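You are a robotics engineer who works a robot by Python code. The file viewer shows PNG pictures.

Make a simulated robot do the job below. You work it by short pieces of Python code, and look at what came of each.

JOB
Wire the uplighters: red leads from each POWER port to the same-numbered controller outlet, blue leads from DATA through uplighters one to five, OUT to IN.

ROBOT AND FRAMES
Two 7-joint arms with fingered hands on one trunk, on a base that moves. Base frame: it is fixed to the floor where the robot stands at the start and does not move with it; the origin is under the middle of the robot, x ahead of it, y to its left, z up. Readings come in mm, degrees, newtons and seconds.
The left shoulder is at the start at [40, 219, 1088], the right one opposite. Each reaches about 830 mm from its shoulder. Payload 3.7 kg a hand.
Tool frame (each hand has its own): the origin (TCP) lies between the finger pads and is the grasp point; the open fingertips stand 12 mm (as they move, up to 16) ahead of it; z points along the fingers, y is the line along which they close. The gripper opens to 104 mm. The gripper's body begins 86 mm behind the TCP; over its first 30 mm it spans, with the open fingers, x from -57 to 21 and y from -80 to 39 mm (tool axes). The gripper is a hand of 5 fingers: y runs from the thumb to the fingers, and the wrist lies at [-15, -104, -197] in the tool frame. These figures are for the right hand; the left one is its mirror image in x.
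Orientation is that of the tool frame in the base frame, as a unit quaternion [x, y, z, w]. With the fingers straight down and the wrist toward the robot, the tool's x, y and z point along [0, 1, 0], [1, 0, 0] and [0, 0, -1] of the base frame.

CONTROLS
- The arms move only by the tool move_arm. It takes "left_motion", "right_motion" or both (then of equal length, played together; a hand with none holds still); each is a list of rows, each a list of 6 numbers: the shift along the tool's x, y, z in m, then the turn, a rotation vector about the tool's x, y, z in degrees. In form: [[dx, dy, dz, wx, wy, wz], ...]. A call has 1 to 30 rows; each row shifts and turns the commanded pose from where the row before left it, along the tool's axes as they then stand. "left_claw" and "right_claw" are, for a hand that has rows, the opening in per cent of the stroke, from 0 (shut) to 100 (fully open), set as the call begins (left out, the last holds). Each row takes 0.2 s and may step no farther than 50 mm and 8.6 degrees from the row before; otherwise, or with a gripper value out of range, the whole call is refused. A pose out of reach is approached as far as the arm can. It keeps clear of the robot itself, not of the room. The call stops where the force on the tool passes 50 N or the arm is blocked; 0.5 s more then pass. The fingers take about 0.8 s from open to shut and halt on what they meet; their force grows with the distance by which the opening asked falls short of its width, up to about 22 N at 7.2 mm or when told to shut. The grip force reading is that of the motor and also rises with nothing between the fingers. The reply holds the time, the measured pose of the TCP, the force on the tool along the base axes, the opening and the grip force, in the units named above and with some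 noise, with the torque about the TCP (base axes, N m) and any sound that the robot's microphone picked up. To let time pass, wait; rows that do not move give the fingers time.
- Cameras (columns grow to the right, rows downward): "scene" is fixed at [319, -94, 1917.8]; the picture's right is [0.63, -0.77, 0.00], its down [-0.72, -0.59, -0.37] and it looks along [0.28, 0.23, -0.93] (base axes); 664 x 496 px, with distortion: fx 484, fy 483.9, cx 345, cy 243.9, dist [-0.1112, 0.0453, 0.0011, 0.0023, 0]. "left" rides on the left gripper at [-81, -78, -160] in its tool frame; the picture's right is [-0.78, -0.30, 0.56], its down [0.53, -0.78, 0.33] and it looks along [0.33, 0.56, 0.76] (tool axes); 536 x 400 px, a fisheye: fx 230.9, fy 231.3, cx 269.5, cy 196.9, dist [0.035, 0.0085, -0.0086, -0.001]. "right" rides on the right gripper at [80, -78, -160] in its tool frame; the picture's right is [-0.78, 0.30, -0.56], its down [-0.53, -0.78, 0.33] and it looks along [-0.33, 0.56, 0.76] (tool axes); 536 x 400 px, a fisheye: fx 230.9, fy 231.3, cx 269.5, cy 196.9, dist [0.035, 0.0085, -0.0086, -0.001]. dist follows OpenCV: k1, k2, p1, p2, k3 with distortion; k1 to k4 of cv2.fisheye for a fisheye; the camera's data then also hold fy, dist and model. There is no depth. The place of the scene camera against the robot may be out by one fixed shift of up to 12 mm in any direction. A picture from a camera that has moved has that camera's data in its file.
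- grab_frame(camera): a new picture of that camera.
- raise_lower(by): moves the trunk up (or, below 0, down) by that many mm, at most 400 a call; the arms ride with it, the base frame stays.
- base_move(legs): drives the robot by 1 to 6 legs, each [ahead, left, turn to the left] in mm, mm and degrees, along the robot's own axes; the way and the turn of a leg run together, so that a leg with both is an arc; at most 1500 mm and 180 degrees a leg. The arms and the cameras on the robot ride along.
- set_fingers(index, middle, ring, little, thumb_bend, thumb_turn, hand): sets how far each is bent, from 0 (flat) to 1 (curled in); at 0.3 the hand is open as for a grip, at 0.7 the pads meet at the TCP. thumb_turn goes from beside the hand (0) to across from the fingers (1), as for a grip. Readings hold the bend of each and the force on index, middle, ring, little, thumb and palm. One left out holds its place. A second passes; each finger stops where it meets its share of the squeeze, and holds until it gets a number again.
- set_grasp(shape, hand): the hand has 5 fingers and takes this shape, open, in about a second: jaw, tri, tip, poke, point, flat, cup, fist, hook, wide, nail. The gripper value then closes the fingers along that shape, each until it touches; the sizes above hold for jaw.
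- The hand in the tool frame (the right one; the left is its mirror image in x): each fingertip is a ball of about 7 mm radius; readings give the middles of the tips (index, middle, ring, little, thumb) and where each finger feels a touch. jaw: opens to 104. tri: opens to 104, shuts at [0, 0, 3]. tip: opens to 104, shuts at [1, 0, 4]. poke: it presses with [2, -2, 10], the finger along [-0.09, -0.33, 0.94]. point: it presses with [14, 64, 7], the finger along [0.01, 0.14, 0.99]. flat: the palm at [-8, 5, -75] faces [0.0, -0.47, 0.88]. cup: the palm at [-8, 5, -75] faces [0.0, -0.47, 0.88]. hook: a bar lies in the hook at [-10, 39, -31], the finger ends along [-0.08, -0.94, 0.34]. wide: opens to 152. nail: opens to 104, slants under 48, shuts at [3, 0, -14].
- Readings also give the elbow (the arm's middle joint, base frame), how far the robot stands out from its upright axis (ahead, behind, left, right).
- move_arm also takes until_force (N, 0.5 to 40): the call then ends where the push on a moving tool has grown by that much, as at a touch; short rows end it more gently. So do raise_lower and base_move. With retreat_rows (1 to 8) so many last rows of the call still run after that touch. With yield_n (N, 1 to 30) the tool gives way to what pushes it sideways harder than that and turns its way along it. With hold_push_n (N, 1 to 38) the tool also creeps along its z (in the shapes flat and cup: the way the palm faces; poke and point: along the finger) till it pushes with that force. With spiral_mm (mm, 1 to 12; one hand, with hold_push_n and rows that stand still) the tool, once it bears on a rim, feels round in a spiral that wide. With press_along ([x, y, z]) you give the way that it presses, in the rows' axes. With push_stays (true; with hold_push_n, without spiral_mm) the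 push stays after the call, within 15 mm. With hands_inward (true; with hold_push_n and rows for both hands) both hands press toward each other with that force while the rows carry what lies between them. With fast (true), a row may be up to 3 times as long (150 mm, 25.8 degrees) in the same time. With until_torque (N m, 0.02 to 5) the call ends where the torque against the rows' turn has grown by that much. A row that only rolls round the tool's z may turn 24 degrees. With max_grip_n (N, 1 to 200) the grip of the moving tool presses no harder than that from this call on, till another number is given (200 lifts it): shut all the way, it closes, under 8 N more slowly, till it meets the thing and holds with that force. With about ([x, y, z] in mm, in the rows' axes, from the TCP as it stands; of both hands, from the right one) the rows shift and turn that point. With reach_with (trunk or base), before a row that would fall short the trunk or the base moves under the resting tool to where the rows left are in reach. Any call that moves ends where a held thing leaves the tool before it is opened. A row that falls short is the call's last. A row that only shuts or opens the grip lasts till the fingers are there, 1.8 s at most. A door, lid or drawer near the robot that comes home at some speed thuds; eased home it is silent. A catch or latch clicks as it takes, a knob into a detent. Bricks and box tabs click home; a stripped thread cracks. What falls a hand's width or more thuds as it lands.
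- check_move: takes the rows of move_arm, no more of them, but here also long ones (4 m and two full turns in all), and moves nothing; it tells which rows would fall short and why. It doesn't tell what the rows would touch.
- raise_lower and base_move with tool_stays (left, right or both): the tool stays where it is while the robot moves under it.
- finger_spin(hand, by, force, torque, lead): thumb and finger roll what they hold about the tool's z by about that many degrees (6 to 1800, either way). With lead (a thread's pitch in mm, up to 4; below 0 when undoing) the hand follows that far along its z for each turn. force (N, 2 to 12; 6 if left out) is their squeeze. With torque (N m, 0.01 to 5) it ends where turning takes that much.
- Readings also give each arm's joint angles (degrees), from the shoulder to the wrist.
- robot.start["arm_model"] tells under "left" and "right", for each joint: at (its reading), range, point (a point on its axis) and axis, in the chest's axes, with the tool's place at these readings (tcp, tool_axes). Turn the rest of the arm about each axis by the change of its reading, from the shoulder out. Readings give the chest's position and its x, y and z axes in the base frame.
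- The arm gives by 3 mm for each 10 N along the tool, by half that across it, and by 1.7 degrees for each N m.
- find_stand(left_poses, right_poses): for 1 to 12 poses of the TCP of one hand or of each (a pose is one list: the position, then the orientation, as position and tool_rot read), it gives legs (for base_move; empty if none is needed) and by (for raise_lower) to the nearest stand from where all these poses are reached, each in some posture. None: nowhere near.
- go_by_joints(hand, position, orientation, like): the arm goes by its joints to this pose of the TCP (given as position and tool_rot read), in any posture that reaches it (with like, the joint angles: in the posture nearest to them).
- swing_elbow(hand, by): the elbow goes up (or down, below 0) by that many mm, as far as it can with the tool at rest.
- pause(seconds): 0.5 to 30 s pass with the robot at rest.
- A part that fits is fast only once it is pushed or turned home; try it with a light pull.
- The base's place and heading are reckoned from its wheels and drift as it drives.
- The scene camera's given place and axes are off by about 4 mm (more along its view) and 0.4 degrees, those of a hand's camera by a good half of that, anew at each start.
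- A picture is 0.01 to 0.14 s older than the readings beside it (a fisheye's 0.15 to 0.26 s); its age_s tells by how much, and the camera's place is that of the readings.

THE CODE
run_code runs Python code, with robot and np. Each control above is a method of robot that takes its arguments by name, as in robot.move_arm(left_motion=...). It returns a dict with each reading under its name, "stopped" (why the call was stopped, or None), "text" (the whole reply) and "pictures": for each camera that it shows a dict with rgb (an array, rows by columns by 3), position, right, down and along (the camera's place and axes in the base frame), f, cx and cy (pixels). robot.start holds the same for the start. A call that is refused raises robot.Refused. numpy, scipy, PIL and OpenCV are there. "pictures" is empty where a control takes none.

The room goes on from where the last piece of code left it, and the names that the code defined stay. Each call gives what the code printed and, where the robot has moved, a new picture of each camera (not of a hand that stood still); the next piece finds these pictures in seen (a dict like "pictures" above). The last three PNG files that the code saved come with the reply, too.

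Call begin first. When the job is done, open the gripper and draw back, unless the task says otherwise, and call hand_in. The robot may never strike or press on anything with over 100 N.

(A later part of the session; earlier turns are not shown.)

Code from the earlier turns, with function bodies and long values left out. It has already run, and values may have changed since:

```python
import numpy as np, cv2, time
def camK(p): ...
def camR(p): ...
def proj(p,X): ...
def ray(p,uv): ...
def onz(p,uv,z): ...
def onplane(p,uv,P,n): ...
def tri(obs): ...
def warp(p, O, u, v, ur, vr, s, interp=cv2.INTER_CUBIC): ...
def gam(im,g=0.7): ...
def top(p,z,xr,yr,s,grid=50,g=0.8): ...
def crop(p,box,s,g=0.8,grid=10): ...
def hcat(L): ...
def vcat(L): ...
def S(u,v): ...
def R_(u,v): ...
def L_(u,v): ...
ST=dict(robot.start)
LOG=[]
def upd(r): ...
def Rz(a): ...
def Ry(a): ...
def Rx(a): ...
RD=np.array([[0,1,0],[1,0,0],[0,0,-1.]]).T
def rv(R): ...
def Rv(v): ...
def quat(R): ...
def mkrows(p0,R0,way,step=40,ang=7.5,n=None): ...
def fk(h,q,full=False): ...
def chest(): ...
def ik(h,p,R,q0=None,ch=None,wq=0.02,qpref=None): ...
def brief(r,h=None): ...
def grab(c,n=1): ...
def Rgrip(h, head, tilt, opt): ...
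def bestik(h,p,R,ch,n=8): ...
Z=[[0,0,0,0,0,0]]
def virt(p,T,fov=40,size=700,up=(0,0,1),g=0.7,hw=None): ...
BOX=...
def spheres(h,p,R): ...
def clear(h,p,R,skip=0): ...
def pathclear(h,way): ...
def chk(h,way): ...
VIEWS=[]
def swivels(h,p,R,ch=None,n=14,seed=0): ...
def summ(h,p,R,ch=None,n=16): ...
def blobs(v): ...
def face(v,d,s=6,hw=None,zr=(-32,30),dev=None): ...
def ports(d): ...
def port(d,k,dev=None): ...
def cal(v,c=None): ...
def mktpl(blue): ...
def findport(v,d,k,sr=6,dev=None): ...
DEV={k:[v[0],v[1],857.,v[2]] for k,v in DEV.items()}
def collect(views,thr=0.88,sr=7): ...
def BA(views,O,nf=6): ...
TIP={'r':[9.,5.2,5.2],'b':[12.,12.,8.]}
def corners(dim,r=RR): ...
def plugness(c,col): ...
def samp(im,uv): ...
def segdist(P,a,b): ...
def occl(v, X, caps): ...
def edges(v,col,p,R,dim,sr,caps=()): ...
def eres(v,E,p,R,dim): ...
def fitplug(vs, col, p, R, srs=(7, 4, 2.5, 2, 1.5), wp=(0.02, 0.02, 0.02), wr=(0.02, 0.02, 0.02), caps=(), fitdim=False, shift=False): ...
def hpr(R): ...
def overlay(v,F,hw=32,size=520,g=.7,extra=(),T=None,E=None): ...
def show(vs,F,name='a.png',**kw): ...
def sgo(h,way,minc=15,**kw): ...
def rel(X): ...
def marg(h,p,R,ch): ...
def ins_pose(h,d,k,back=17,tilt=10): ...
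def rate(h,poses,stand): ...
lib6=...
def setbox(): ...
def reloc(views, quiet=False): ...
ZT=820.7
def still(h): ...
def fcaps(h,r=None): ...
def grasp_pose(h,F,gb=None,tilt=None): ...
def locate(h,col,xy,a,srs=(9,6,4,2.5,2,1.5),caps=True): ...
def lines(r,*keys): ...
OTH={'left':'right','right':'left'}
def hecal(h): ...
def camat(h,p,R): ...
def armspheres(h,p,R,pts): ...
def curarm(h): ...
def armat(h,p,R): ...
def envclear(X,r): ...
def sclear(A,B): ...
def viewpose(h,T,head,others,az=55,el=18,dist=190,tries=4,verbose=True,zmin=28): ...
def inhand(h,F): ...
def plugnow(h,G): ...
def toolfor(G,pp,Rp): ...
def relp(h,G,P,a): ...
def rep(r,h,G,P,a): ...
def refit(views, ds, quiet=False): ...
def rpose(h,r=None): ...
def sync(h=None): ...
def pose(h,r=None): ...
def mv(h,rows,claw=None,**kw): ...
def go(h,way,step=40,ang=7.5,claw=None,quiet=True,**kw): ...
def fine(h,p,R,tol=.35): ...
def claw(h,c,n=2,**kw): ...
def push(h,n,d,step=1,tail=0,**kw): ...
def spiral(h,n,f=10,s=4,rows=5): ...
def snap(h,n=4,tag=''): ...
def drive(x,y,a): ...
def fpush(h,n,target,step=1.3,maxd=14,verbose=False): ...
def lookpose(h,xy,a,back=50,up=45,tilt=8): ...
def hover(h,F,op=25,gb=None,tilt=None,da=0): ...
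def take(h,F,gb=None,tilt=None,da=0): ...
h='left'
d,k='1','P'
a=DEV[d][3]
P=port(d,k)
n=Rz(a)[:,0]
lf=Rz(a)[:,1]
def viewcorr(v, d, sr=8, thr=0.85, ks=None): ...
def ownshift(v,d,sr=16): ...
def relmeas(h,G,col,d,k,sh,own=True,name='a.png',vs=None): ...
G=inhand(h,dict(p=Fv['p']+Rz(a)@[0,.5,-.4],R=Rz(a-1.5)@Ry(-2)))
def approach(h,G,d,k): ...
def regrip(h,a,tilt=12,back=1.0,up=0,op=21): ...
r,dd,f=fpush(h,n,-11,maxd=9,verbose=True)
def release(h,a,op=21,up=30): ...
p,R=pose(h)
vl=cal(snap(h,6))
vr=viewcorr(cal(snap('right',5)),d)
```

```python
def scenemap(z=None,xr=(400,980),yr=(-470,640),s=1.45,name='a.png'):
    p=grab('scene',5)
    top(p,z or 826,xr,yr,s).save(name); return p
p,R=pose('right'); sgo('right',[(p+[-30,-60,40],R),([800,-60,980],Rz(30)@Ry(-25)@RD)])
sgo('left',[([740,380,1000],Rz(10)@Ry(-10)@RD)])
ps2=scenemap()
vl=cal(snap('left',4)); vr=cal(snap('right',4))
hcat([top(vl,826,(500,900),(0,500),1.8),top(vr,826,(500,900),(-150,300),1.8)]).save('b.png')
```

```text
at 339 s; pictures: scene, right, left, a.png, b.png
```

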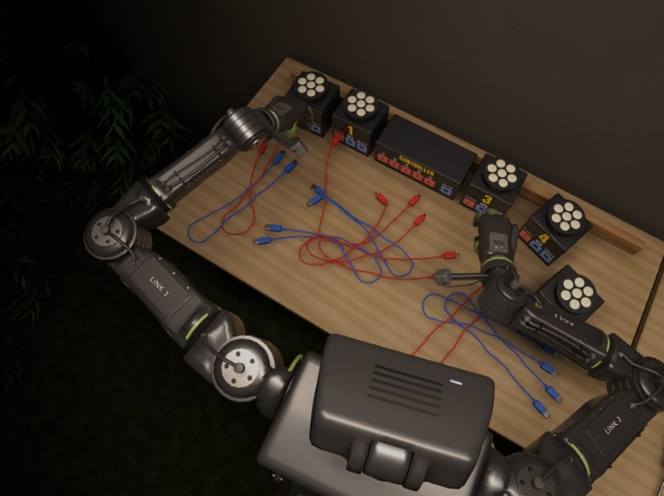

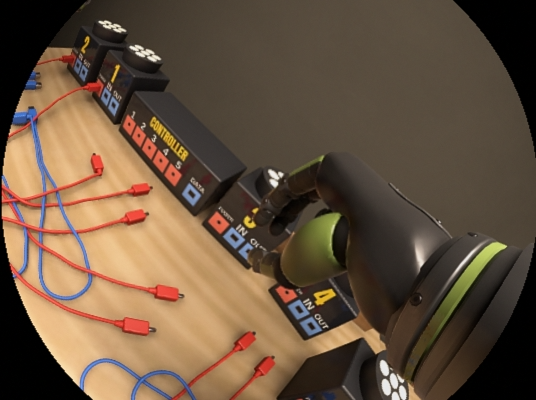

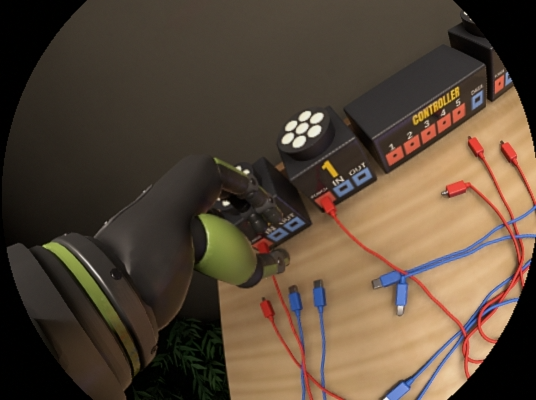

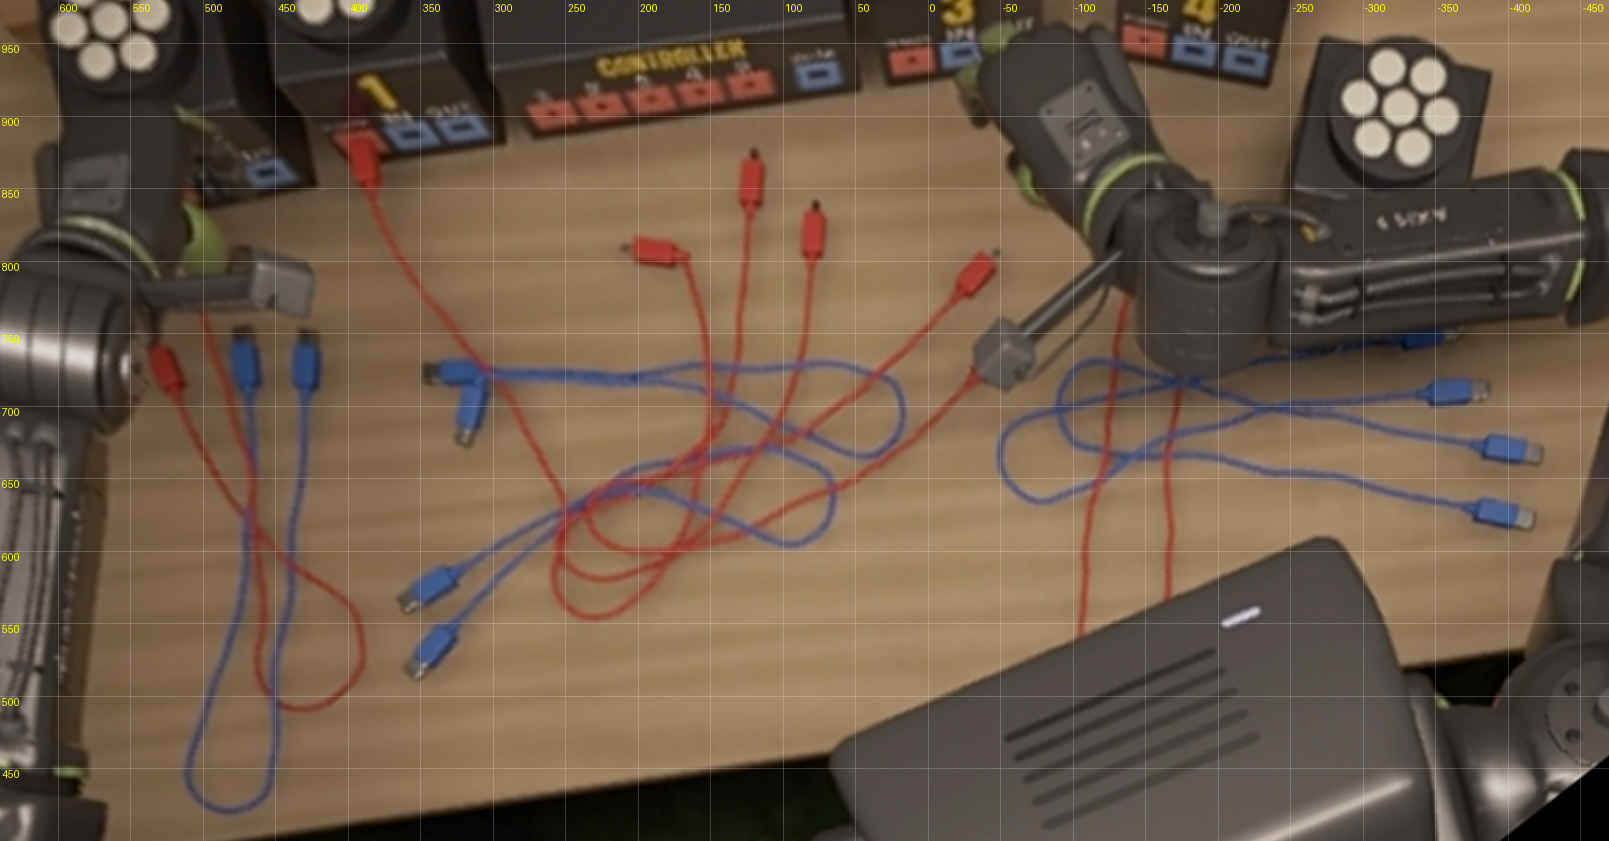

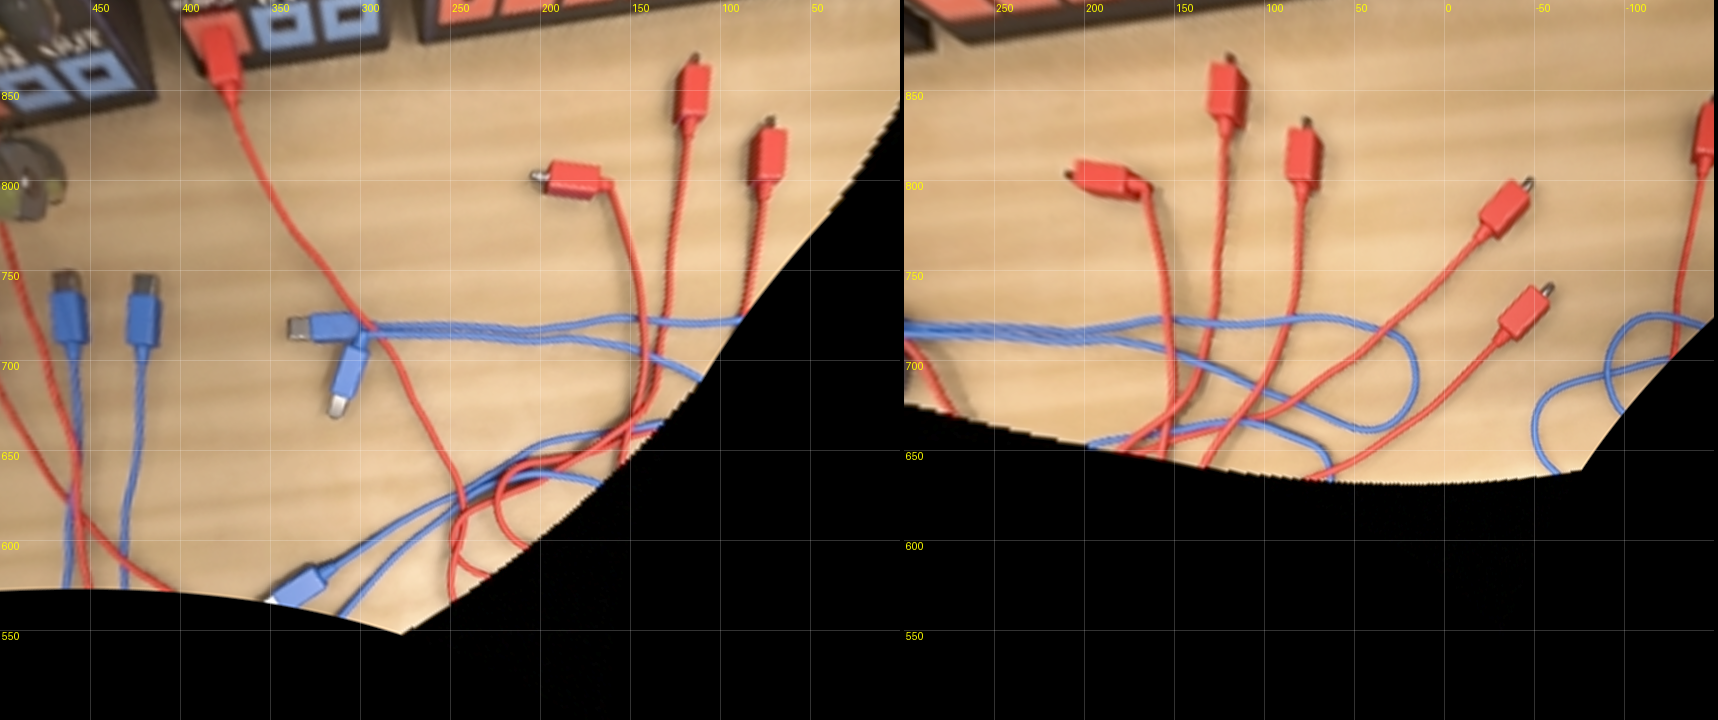

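```python
TILT=10
PS=[([802,181,832],Rgrip('right',85,10,'B'))]+[ins_pose('right','C',k,tilt=10) for k in '1235']+[([848,115,832],Rgrip('right',0,10,'B')),([812,73,832],Rgrip('right',0,10,'B')),ins_pose('right','3','P',tilt=10)]
for st in [(260,290,0,1150),(260,290,8,1150),(270,250,0,1150),(270,290,-8,1150),(250,340,0,1150),(270,290,0,1100)]: print(st,rate('right',PS,st))
```

```text
(260, 290, 0, 1150) [43, 16, 19, 21, 25, 21, 17, 32]
(260, 290, 8, 1150) [36, 17, 19, 20, 24, 16, 12, 30]
(270, 250, 0, 1150) [43, 10, 16, 18, 21, 18, 13, 29]
(270, 290, -8, 1150) [48, 4, 10, 15, 23, 20, 21, 34]
(250, 340, 0, 1150) [44, 19, 21, 24, 29, 24, 22, 32]
(270, 290, 0, 1100) [37, 14, 15, 17, 21, 16, 16, 28]
at 339 s; pictures: none, as the robot has not moved
```

```python
def leafpts(va,vb):
    sift=cv2.SIFT_create(contrastThreshold=.01)
    f=lambda v:cv2.resize(gam(v['rgb'][...,1],.45),None,fx=2,fy=2,interpolation=cv2.INTER_CUBIC)
    ka,da=sift.detectAndCompute(f(va),None); kb,db=sift.detectAndCompute(f(vb),None); out=[]
    for m,m2 in cv2.BFMatcher().knnMatch(da,db,k=2):
        if m.distance<.75*m2.distance:
            ua=np.array(ka[m.queryIdx].pt)/2-.25; ub=np.array(kb[m.trainIdx].pt)/2-.25
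            c=va['rgb'][int(ua[1]),int(ua[0])]
            if np.linalg.norm(ua-ub)<2 or c.max()>90: continue
            X,res=tri([(va,ua),(vb,ub)])
            if np.abs(res).max()<.8 and X[1]>680 and X[1]<2500: out.append(X)
    return np.array(out).reshape(-1,3)
LV=[cal(v) for v in VIEWS if v['hand']=='left' and ray(v,(200,80))[1]>.5]
print(len(LV)); A=[]
for i in range(len(LV)):
    for j in range(i):
        b=np.linalg.norm(LV[i]['position']-LV[j]['position'])
        if 50<b<220 and len(A)<60: A.append(leafpts(LV[i],LV[j]))
A=np.vstack(A); print(len(A))
for x0 in range(-200,1100,200):
    m=(A[:,0]>x0)&(A[:,0]<x0+200)
    if m.sum()>3: print(x0,m.sum(),'y',np.percentile(A[m,1],[2,10,50]),'z',np.percentile(A[m,2],[50,90,99]))
m=A[:,2]>850; print(np.percentile(A[m,1],[1,10,50]) if m.any() else None)
```

```text
25
6080
-200 1099 y [ 989.12 1064.27 1243.67] z [ 679.48 1008.52 1138.25]
0 821 y [1036.91 1189.2  1442.62] z [ 691.3   968.35 1128.69]
200 1167 y [1214.13 1287.12 1387.21] z [643.28 895.89 996.56]
400 1149 y [1152.04 1237.56 1341.63] z [520.14 672.12 980.92]
600 999 y [1039.26 1108.39 1246.26] z [497.98 653.72 795.86]
800 15 y [1102.32 1211.42 1305.87] z [502.39 539.19 603.  ]
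[1005.33 1160.14 1286.8 ]
at 339 s; pictures: none, as the robot has not moved
```

```python
def relpose(x,y,z,yaw=0,tilt=20):
    bx,by,ba=ST['robot x, y, heading']; return np.array([bx,by,0])+Rz(ba)@[x,y,z],Rz(ba+yaw)@Ry(-tilt)@RD
def park(h=None,z=1020):
    for k in ([h] if h else ['left','right']):
        s=1 if k=='left' else -1; w=relpose(480,230*s,z,-15*s); p,R=pose(k)
        sgo(k,[(np.r_[p[:2],max(p[2],min(z,p[2]+60))],R),w],minc=0)
park()
drive(250,295,0)
reloc([snap('left'),snap('right')])
```

```text
base [249.4, 307.4, 0.4] None
numpy/_core/fromnumeric.py:3860: RuntimeWarning: Mean of empty slice.
  return _methods._mean(a, axis=axis, dtype=dtype,
numpy/_core/_methods.py:144: RuntimeWarning: invalid value encountered in scalar divide
  ret = ret.dtype.type(ret / rcount)
reloc 0 [0. 0. 0. 0.] 0.0
reloc 0 [0. 0. 0. 0.] 0.0
reloc 0 [0. 0. 0. 0.] 0.0
at 347 s; pictures: scene, right, left
```

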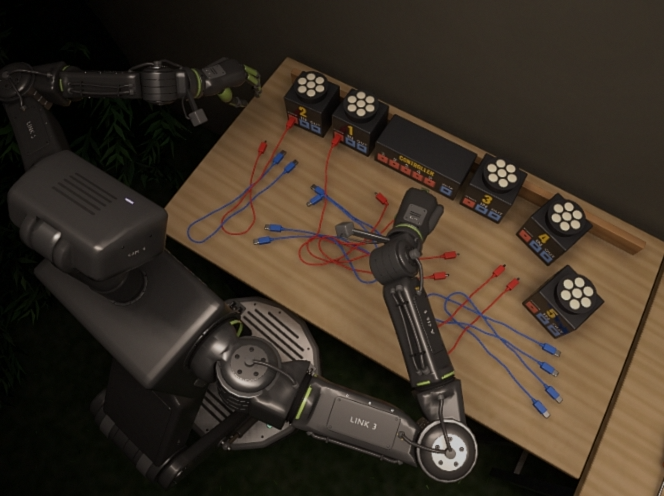

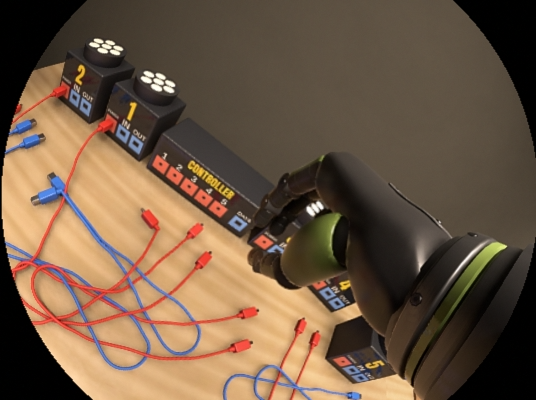

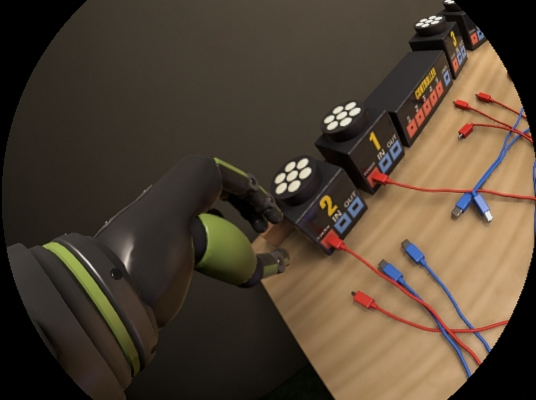

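```python
lib11=r'''
def coarse(views):
    B=[(col,onz(cal(v),uv,852.5)[:2]) for v in views for col,uv,A in blobs(v)]
    B=[b for b in B if 650<b[1][0]<1050 and abs(b[1][1])<700]
    PP=[(('b' if k in'IOD' else 'r'),port(d,k)[:2]) for d in DEV for k in ports(d)]
    X=np.array([b[1] for b in B]); Q=np.array([p[1] for p in PP]); same=np.array([[b[0]==p[0] for p in PP] for b in B]); c0=X.mean(0); best=(1e9,)
    for th in np.arange(-4,4.1,.5):
        Qr=(Q-c0)@Rz(th)[:2,:2].T+c0
        for dx in range(-45,46,3):
            for dy in range(-45,46,3):
                D=np.linalg.norm(X[:,None]-Qr[None]-[dx,dy],axis=2)+100*~same
                best=min(best,((np.minimum(D.min(1),12)**2).mean(),dx,dy,th))
    print('coarse',len(B),np.round(best,1)); _,dx,dy,th=best
    for d in DEV: DEV[d]=np.r_[Rz(th)[:2,:2]@(DEV[d][:2]-c0)+c0+[dx,dy],DEV[d][2],DEV[d][3]+th]
    setbox()
'''
open('lib11.py','w').write(lib11); exec(lib11)
print(DEV)
coarse(VIEWS[-2:]); reloc(VIEWS[-2:]); print(DEV)
top(cal(VIEWS[-1]),826,(550,950),(-100,550),2.2).save('a.png')
```

```text
{'2': array([  nan,   nan,   nan, 11.71]), '1': array([ nan,  nan,  nan, 8.94]), 'C': array([ nan,  nan,  nan, 8.67]), '3': array([ nan,  nan,  nan, 8.43]), '4': array([ nan,  nan,  nan, -11.]), '5': array([   nan,    nan,    nan, -11.96])}
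coarse 18 [1.e+09]
Traceback (most recent call last):
  File "code59", line 20, in <module>
    coarse(VIEWS[-2:]); reloc(VIEWS[-2:]); print(DEV)
    ~~~~~~^^^^^^^^^^^^
ValueError: not enough values to unpack (expected 4, got 1)
at 347 s; pictures: none, as the robot has not moved
```

```python
DEV={'2':np.array([834.24,467.93,854.2,11.34]),'1':np.array([865.8,339.6,854.2,8.3]),'C':np.array([893.5,158.2,854.,8.3]),'3':np.array([918.8,-26.4,854.,8.05]),'4':np.array([919.2,-179.6,854.,-11.37]),'5':np.array([779.3,-284.2,854.,-12.33])}
lib6=lib6.replace("O=collect(views,thr,sr);","O=collect(views,thr,sr); assert len(O)>2;").split("def setbox")[1]; exec("def setbox"+lib6)
coarse(VIEWS[-2:]); reloc(VIEWS[-2:]); print(DEV)
top(cal(VIEWS[-1]),826,(550,950),(-100,550),2.2).save('a.png')
```

```text
coarse 18 [ 5.5 -3.  15.   0.5]
reloc 12 [ 0.87  0.16 -0.08 -0.2 ] 0.19
reloc 12 [ 0.02  0.   -0.02  0.  ] 0.19
reloc 12 [ 0.  0. -0.  0.] 0.19
{'2': array([830.79, 482.87, 854.1 ,  11.64]), '1': array([863.02, 354.71, 854.1 ,   8.6 ]), 'C': array([891.67, 173.46, 853.9 ,   8.6 ]), '3': array([917.94, -11.01, 853.9 ,   8.35]), '4': array([ 919.15, -164.21,  853.9 ,  -11.07]), '5': array([ 779.8 , -269.54,  853.9 ,  -12.03])}
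at 347 s; pictures: a.png
```

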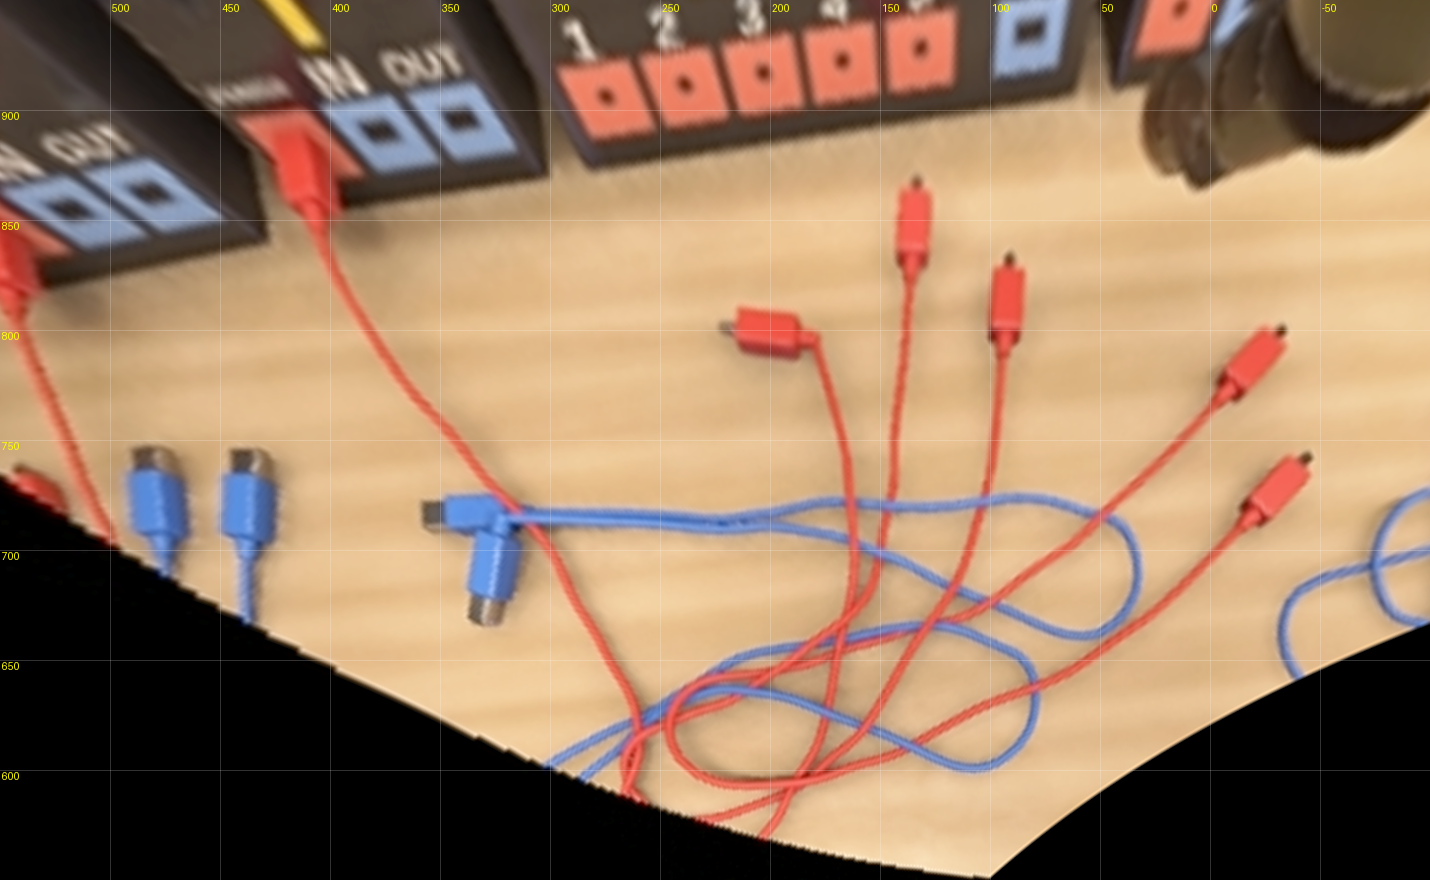

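```python
lib11+=r'''
def find(h,col,xy,a,back=50,via=None,op=25):
    w=lookpose(h,xy,a,back=back,tilt=10); p,R=pose(h)
    sgo(h,(via or [])+[(w[0]+[0,0,50],w[1]),w],minc=3)
    Fa=locate(h,col,xy,a); F=hover(h,Fa,op=op); aa=hpr(Fa['R'])[0]; ab=hpr(F['R'])[0]; da=(ab-aa+180)%360-180
    hcat([overlay(Fa['v'],Fa,E=Fa['Es'][0],size=380,hw=38),overlay(F['v'],F,E=F['Es'][0],size=380,hw=38)]).save('a.png')
    F['ok']=np.linalg.norm(F['p']-Fa['p'])<3.5 and abs(da)<4 and Fa['n'][0][0]>30
    F['R']=Rz(aa+da*.4); return F
def pick(h,F,lift=40,**kw):
    F2,G=take(h,F,**kw); ff=ST[h+'_finger forces']
    assert min(ff[0],ff[1])>5 and ff[4]>14, 'poor grip'
    p,R=pose(h); go(h,[(p+[0,0,lift],R)],step=10); print('lifted',ST[h+'_finger forces'],ST[h+'_contact_force'])
    return G
'''
open('lib11.py','w').write(lib11); exec(lib11)
h='right'
F=find(h,'r',(801,214),85); print(F['ok'])
if F['ok']: G=pick(h,F)
```

```text
plug [799.53 213.31 826.8 ] 82.3 [(55, 62)] 0.1
plug [799.3  211.48 826.8 ] 82.2 [(40, 63)] 0.1
True
touch z 834.9 aim 832.6 [0.1, 0.7, 0.1, 0.0, 0.0, 0.1]
grip w 10.0 [10.4, 10.3, 0.1, 0.0, 20.7, 0.1] [[7.6, 8.6, 3.5], [-8.6, 7.9, 3.8], None, None, [0.6, -6.1, 2.5]]
held [18.05  1.24  9.19] [79.44 -0.07 -0.01] [(43, 70)] 0.16
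lifted [10.4, 10.3, 0.1, 0.1, 20.6, 0.1] [0.4, -0.6, -0.3]
at 357 s; pictures: scene, right, a.png
```

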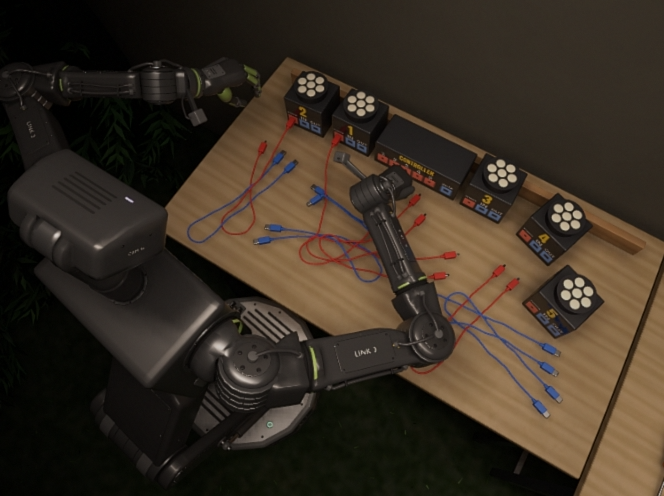

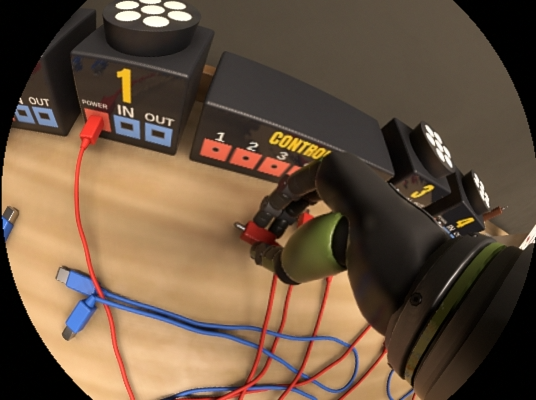

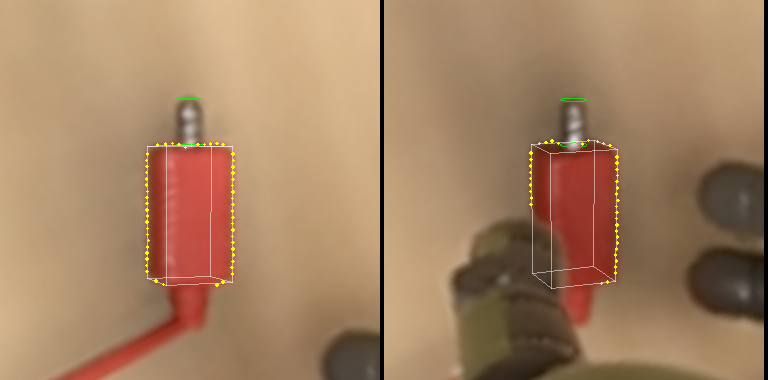

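```python
lib12=r'''
DONE=[('2','P'),('1','P')]
def envclear(X,r):
    d=(X[:,2]-ZT-r).min(); B=list(BOX.values())
    for dd,k in DONE:
        a=DEV[dd][3]; q=port(dd,k)-Rz(a)[:,0]*70; B.append([q[0],q[1],a,16,70,36])
    for x,y,a,w,dp,ht in B:
        Q=(X-[x,y,ZT])@Rz(a)-[dp/2,0,ht/2]
        d=min(d,(np.linalg.norm(np.maximum(np.abs(Q)-[dp/2,w/2,ht/2],0),axis=1)-r).min())
    return d
def toview(h,vp):
    p,R=pose(h); c=np.array(ST['chest position']); b=Rz(DEV['C'][3])[:,0]
    way=[(vp[0]-b*35+[0,0,45],vp[1]),vp]
    if p[2]<ZT+80: way=[(p-b*20+[0,0,45],R)]+way
    sgo(h,way,step=30,minc=10)
def prepare(h,G,col,d,k,az=25,el=18,view=True,dz=5,far=105,near=48):
    a=DEV[d][3]; P=port(d,k); n=Rz(a)[:,0]
    w=toolfor(G,P-n*far+[0,0,dz],Rz(a)); sgo(h,[w],minc=3,step=20,ang=6); fine(h,*w)
    vl=cal(snap(h,6)); sh=ownshift(vl,d); print('F',ST[h+'_contact_force'],ST[h+'_finger forces'])
    pp,Rp=plugnow(h,G); F=fitplug([vl],col,pp,Rp,caps=fcaps(h),srs=(4,3,2,1.5),wp=(.05,.05,3),wr=(.5,.5,.1)); G=inhand(h,F)
    print('own d',Rz(a).T@(F['p']-pp),hpr(F['R'])-[a,0,0],F['n'])
    if view:
        o=OTH[h]; vp=viewpose(o,P-n*25,a,[curarm(h),armat(h,*toolfor(G,P,Rz(a)))],az=az,el=el); toview(o,vp)
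    w=toolfor(G,P-n*near-sh,Rz(a)); go(h,[w],step=15); fine(h,*w)
    return G,sh
'''
open('lib12.py','w').write(lib12); exec(lib12)
d,k='C','1'; a=DEV[d][3]; P=port(d,k); n=Rz(a)[:,0]; lf=Rz(a)[:,1]
G0,sh=prepare(h,G,'r',d,k)
Fv,G=relmeas(h,G0,'r',d,k,sh); print(G0[0],G[0])
```

```text
cam shift [-0.42  1.25  0.98] [('1', 0.95), ('2', 0.93), ('3', 0.91), ('4', 0.87), ('5', 0.85), ('D', 0.8)] res 0.1
  cam shift [-0.07  0.09  0.13] [('1', 0.95), ('2', 0.93), ('3', 0.91), ('4', 0.87), ('5', 0.85), ('D', 0.8)] res 0.08
F [0.5, 0.2, -0.6] [9.8, 10.8, 0.1, 0.0, 20.6, 0.0]
own d [-0.34  0.18 -0.03] [-0.56 -0.11 -0.17] [(40, 70)]
view [787.13 426.64 899.8 ] {'J': 19, 'D': 201, 'az': 15, 'el': 8, 'uv': array([438.,  81.]), 'ec': 33, 'sc': 35, 'ws': 411, 'x': array([  9.,  51., -39.])}
no port seen
d [-0.43 -1.24 -0.41] hpr [ 3.18  4.75 -1.27] [(28, 68), (22, 73)] 0.41 REL [-48.56  -1.53  -0.6 ]
[17.72  1.04  9.15] [17.16  0.84  8.35]
at 366 s; pictures: scene, right, left, a.png
```

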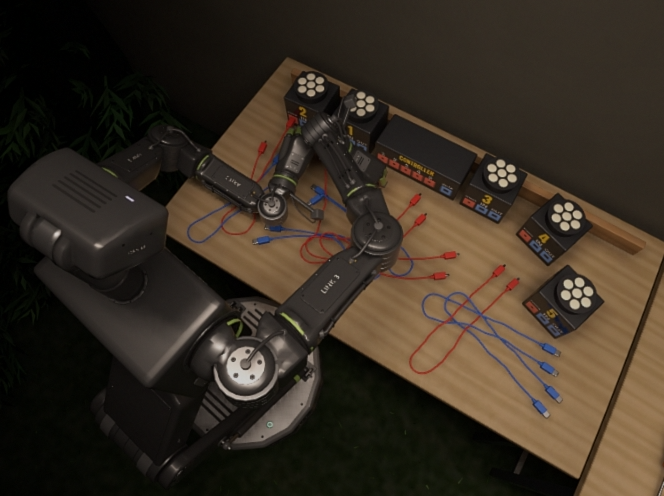

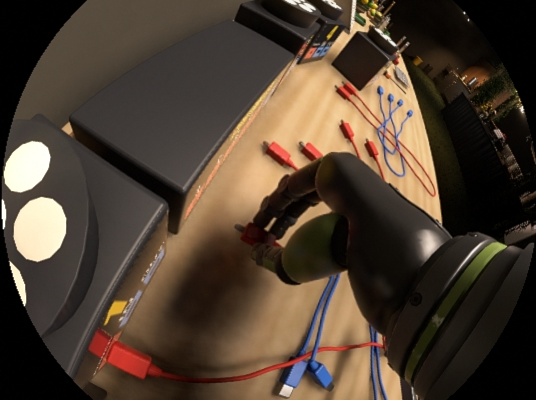

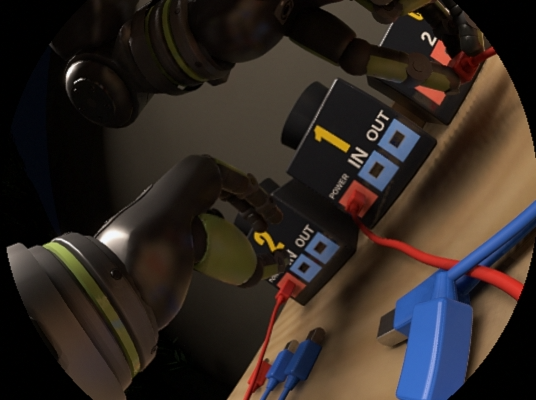

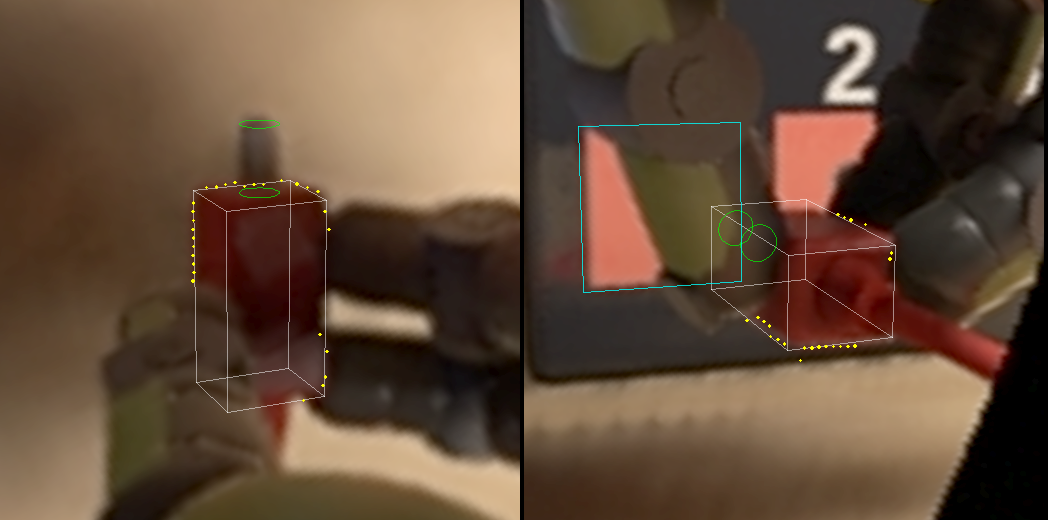

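```python
pp,Rp=plugnow(h,G0); G=inhand(h,dict(p=pp+sh+Rz(a)@[0,-.4,-.3],R=Rz(1.2)@Rp@Ry(-2)))
lib12+=r'''
def snapped(i0): return [(l['time'],l['heard']) for l in LOG[i0:] if 'heard' in l]
def seat(h,G,d,k,fmax=11,maxd=7):
    a=DEV[d][3]; P=port(d,k); n=Rz(a)[:,0]; i0=len(LOG); r=still(h); f=np.array(r[h+'_mean force'])@n; dd=0; tr=[]
    while not snapped(i0) and f>-fmax and dd<maxd:
        r=push(h,n,1.0,1,tail=3); dd+=1; f=np.array(r[h+'_mean force'])@n; tr.append(round(float(f),1))
    print('seat',tr,snapped(i0)); rep(r,h,G,P,a); return bool(snapped(i0))
'''
open('lib12.py','w').write(lib12); exec(lib12.replace("DONE=[('2','P'),('1','P')]",""))
i0=len(LOG)
approach(h,G,d,k)
r=spiral(h,n,9,4); rep(r,h,G,P,a); print(snapped(i0))
if not snapped(i0): seat(h,G,d,k)
vr=cal(snap('left',5)); overlay(vr,dict(p=P,R=Rz(a),col='r'),size=500).save('a.png')
```

```text
rel [-8.51  0.71  1.62] F [-0.8  -1.76  1.72] T [-0.01 -0.05  0.  ] ff [10.6, 10.8, 0.1, 0.0, 20.0, 0.0] | None
rel [-3.79 -0.98  3.59] F [-4.39  0.1   0.12] T [0.03 0.04 0.  ] ff [9.6, 10.3, 0.1, 0.0, 20.5, 0.0] | None
   >> the right tool went since the first touch: [3.7, -0.2, 5.0]
[]
seat [-6.9, -9.6, -11.1] []
rel [-1.67 -0.63  3.73] F [-11.14  -0.11  -2.41] T [ 0.01  0.07 -0.03] ff [9.8, 10.7, 0.1, 0.0, 21.2, 0.0] | None
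at 391 s; pictures: scene, right, a.png
```

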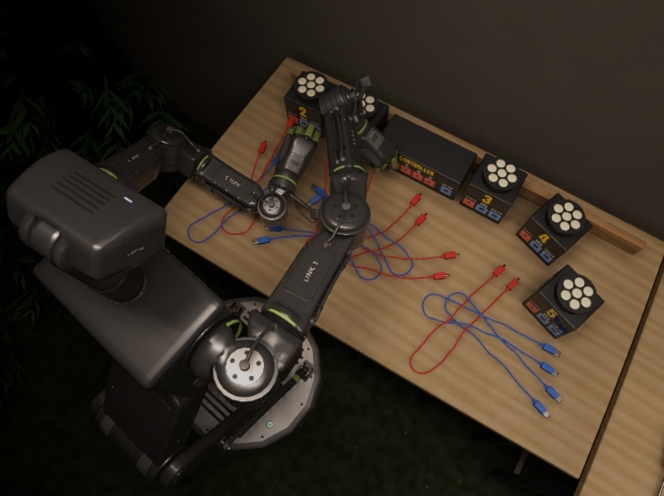

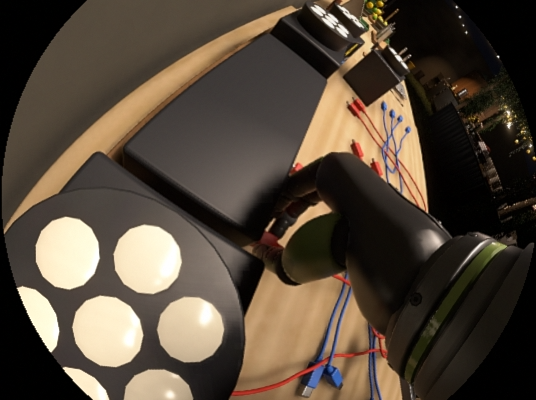

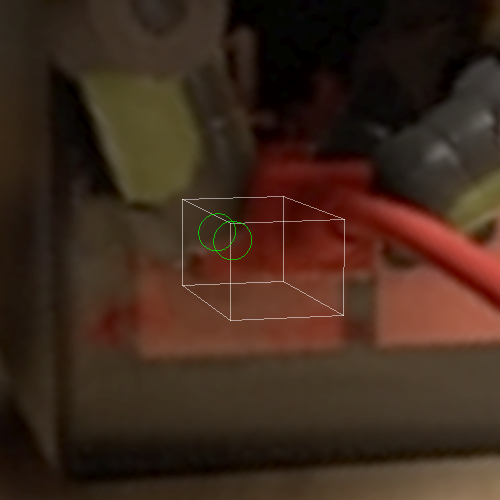

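```python
fpush(h,n,-4)
for i in range(4):
    r=push(h,[0,0,-1],1.4,1,tail=3); rep(r,h,G,P,a)
vr=cal(snap('left',5)); overlay(vr,dict(p=P,R=Rz(a),col='r'),size=500).save('a.png'); print(ST['right_touch'])
```

```text
rel [-5.04 -0.47  2.8 ] F [-3.85  0.36 -0.7 ] T [0.01 0.03 0.01] ff [10.8, 9.7, 0.0, 0.0, 21.3, 0.1] | None
rel [-4.92 -0.46  1.54] F [-5.46 -0.5   0.51] T [-0.01 -0.01 -0.03] ff [12.5, 9.9, 0.0, 0.0, 21.6, 0.0] | None
rel [-4.81 -0.5   0.43] F [-6.34 -0.68  1.6 ] T [ 0.01  0.02 -0.05] ff [12.2, 9.7, 0.1, 0.0, 22.0, 0.0] | None
rel [-4.72 -0.51 -0.55] F [-6.26 -1.15  2.95] T [-0.02 -0.01 -0.01] ff [12.9, 9.7, 0.1, 0.0, 21.9, 0.0] | None
[[9.7, 8.1, 3.3], [-9.0, 6.8, 3.1], None, None, [-1.0, -6.6, 2.7]]
at 398 s; pictures: scene, a.png
```

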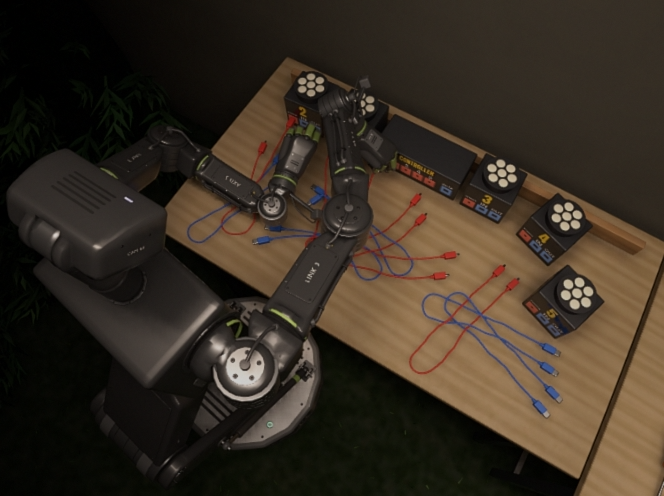

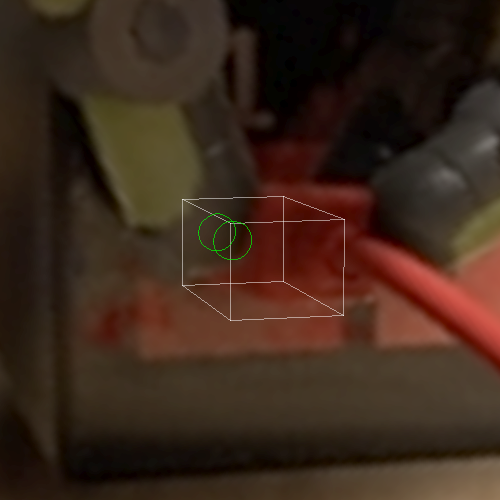

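```python
lib13=r'''
def relmeas(h,G,col,d,k,sh,vsh=None,own=True,name='a.png',vs=None,size=420):
    a=DEV[d][3]; P=port(d,k); pp,Rp=plugnow(h,G); pp=pp+sh
    vl,vr=vs or (cal(snap(h,8)) if own else None,cal(snap(OTH[h],6)))
    if vsh is None: vr=viewcorr(vr,d)
    else: vr=dict(vr); vr['position']=vr['position']+vsh
    caps=[(A+sh,B+sh,r) for A,B,r in fcaps(h)]; V=[vr]
    if own: vl=dict(vl); vl['position']=vl['position']+sh; V=[vl,vr]
    F=fitplug(V,col,pp,Rp,caps=caps,srs=(4,3,2,1.5),wp=(.05,.05,.05) if own else (3,.05,.05),wr=(.15,.1,.1) if own else (.15,.12,1))
    rel=Rz(a).T@(F['p']-P); print('d',Rz(a).T@(F['p']-pp),'hpr',hpr(F['R'])-[a,0,0],F['n'],F['rms'],'REL',rel)
    sq=[P+Rz(a)@[0,y,z] for y,z in((14,12),(-14,12),(-14,-16),(14,-16),(14,12))]
    hcat([overlay(v,F,E=E,extra=[sq] if v is vr else [],hw=30,size=size,g=.6) for v,E in zip(V,F['Es'])]).save(name)
    return F,inhand(h,F)
'''
exec(lib13)
r=push(h,-n,20,3,tail=1); print(r['right_contact_force'])
w=toolfor(G,P-n*105,Rz(a)); go(h,[w],step=15); fine(h,*w)
vl=cal(snap(h,6)); sh=ownshift(vl,d); vr=cal(snap('left',6)); vsh=ownshift(vr,d,8)
w=toolfor(G0,P-n*45-sh,Rz(a)); go(h,[w],step=15); fine(h,*w)
Fv,G=relmeas(h,G0,'r',d,k,sh,vsh,size=600); print(G0[0],G[0])
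```

```text
[0.1, -0.1, -0.3]
  cam shift [ 1.15  0.7  -0.22] [('1', 0.94), ('2', 0.93), ('3', 0.9), ('4', 0.87), ('5', 0.83)] res 0.27
  cam shift [ 0.04 -0.02 -0.06] [('1', 0.94), ('2', 0.92), ('3', 0.89), ('4', 0.85), ('5', 0.82)] res 0.28
  cam shift [-0.01  0.91 -0.7 ] [('1', 0.82)] res 0.02
  cam shift [-0.    0.02 -0.01] [('1', 0.82)] res 0.0
d [ 0.56 -0.98 -2.43] hpr [ 3.23 -0.3   0.85] [(31, 68), (16, 72)] 0.2 REL [-44.66  -1.1   -2.43]
[17.72  1.04  9.15] [19.03  1.63 12.14]
at 405 s; pictures: scene, right, a.png
```

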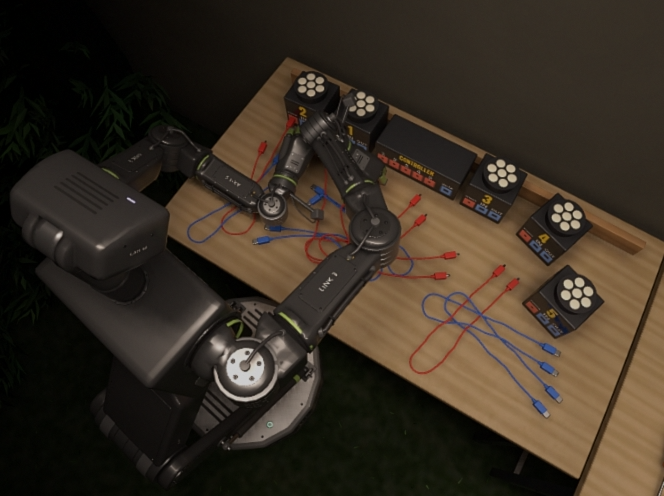

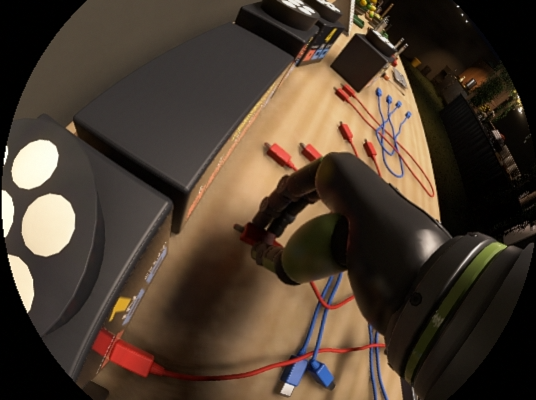

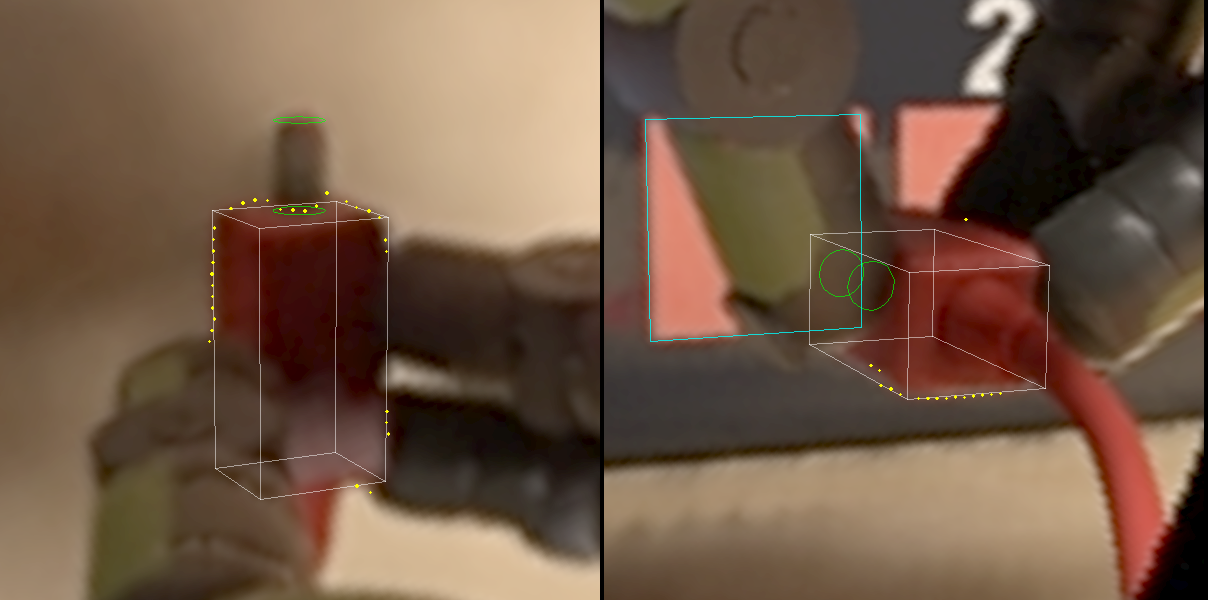

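```python
lib13+=r'''
def feel(h,G,d,k,fmax=10.5,maxstep=24,gain=.45,touch=True,stop=None):
    a=DEV[d][3]; P=port(d,k); A=Rz(a); n=A[:,0]; tl=TIP['b' if k in 'IOD' else 'r'][0]; i0=len(LOG)
    if touch:
        w=toolfor(G,P-n*(tl+6),A); go(h,[w],step=12); fine(h,*w)
        w=toolfor(G,P-n*(tl+2.5),A); go(h,[w],step=2)
    f0=A.T@np.array(mv(h,Z*5)[h+'_mean force']) if touch else np.zeros(3)
    if np.linalg.norm(f0)>1: f0=np.zeros(3)
    f=np.zeros(3) if touch else A.T@np.array(still(h)[h+'_mean force']); out=[]; tot=np.zeros(3); x0=relp(h,G,P,a)
    for i in range(maxstep):
        lat=np.clip(np.sign(f[1:])*np.maximum(abs(f[1:])-.3,0)*gain,-.8,.8); fw=1.0 if np.hypot(*f[1:])<1.5 else .4
        s=np.r_[fw,lat]; tot+=s; p,R=pose(h)
        r=mv(h,mkrows(p,R,[(p+A@s,R)])+Z*4); f=A.T@np.array(r[h+'_mean force'])-f0
        out.append('%.1f,%.1f,%.1f:(%.1f %.1f %.1f)'%(*(x0+tot),*f))
        if snapped(i0) or f[0]<-fmax or x0[0]+tot[0]>8: break
        if stop is not None and f[0]<-stop and x0[0]+tot[0]<-tl+2.5+.45*stop: break
    print(' | '.join(out)); print('snap',snapped(i0),r[h+'_finger forces'],'T',A.T@np.array(r[h+'_torque'])); return bool(snapped(i0))
'''
open('lib13.py','w').write(lib13); exec(lib13)
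G=inhand(h,dict(p=P+Rz(a)@[-44.7,-1.0,-1.0],R=Rz(a+2)@Ry(-3)))
ok=feel(h,G,d,k,stop=5)
vr=cal(snap('left',5)); vr['position']=vr['position']+vsh; overlay(vr,dict(p=P,R=Rz(a),col='r'),size=500).save('a.png')
```

```text
-10.3,-0.1,0.2:(0.1 0.0 -0.0) | -9.3,-0.1,0.2:(-0.0 -0.0 0.1) | -8.3,-0.1,0.2:(0.0 0.4 0.2) | -7.3,-0.1,0.2:(-0.4 0.1 0.5) | -6.3,-0.1,0.3:(-1.3 -0.6 -0.1) | -5.3,-0.2,0.3:(-1.8 -1.6 0.2) | -4.9,-0.8,0.3:(-2.6 -1.6 0.1) | -4.5,-1.4,0.3:(-1.6 -1.0 -0.1) | -3.5,-1.7,0.3:(-2.8 -0.8 0.2) | -2.5,-1.9,0.3:(-3.6 -1.0 0.0) | -1.5,-2.2,0.3:(-5.2 -1.0 0.2) | -0.5,-2.5,0.3:(-6.4 -1.1 0.8) | 0.5,-2.9,0.6:(-6.8 -0.5 0.7) | 1.5,-3.0,0.8:(-7.5 -0.3 0.5) | 2.5,-3.0,0.8:(-10.0 -0.2 0.9) | 3.5,-3.0,1.1:(-11.1 -0.5 0.4)
snap [] [8.5, 12.2, 0.1, 0.0, 20.3, 0.1] T [-0.01  0.06  0.01]
at 426 s; pictures: scene, right, a.png
```

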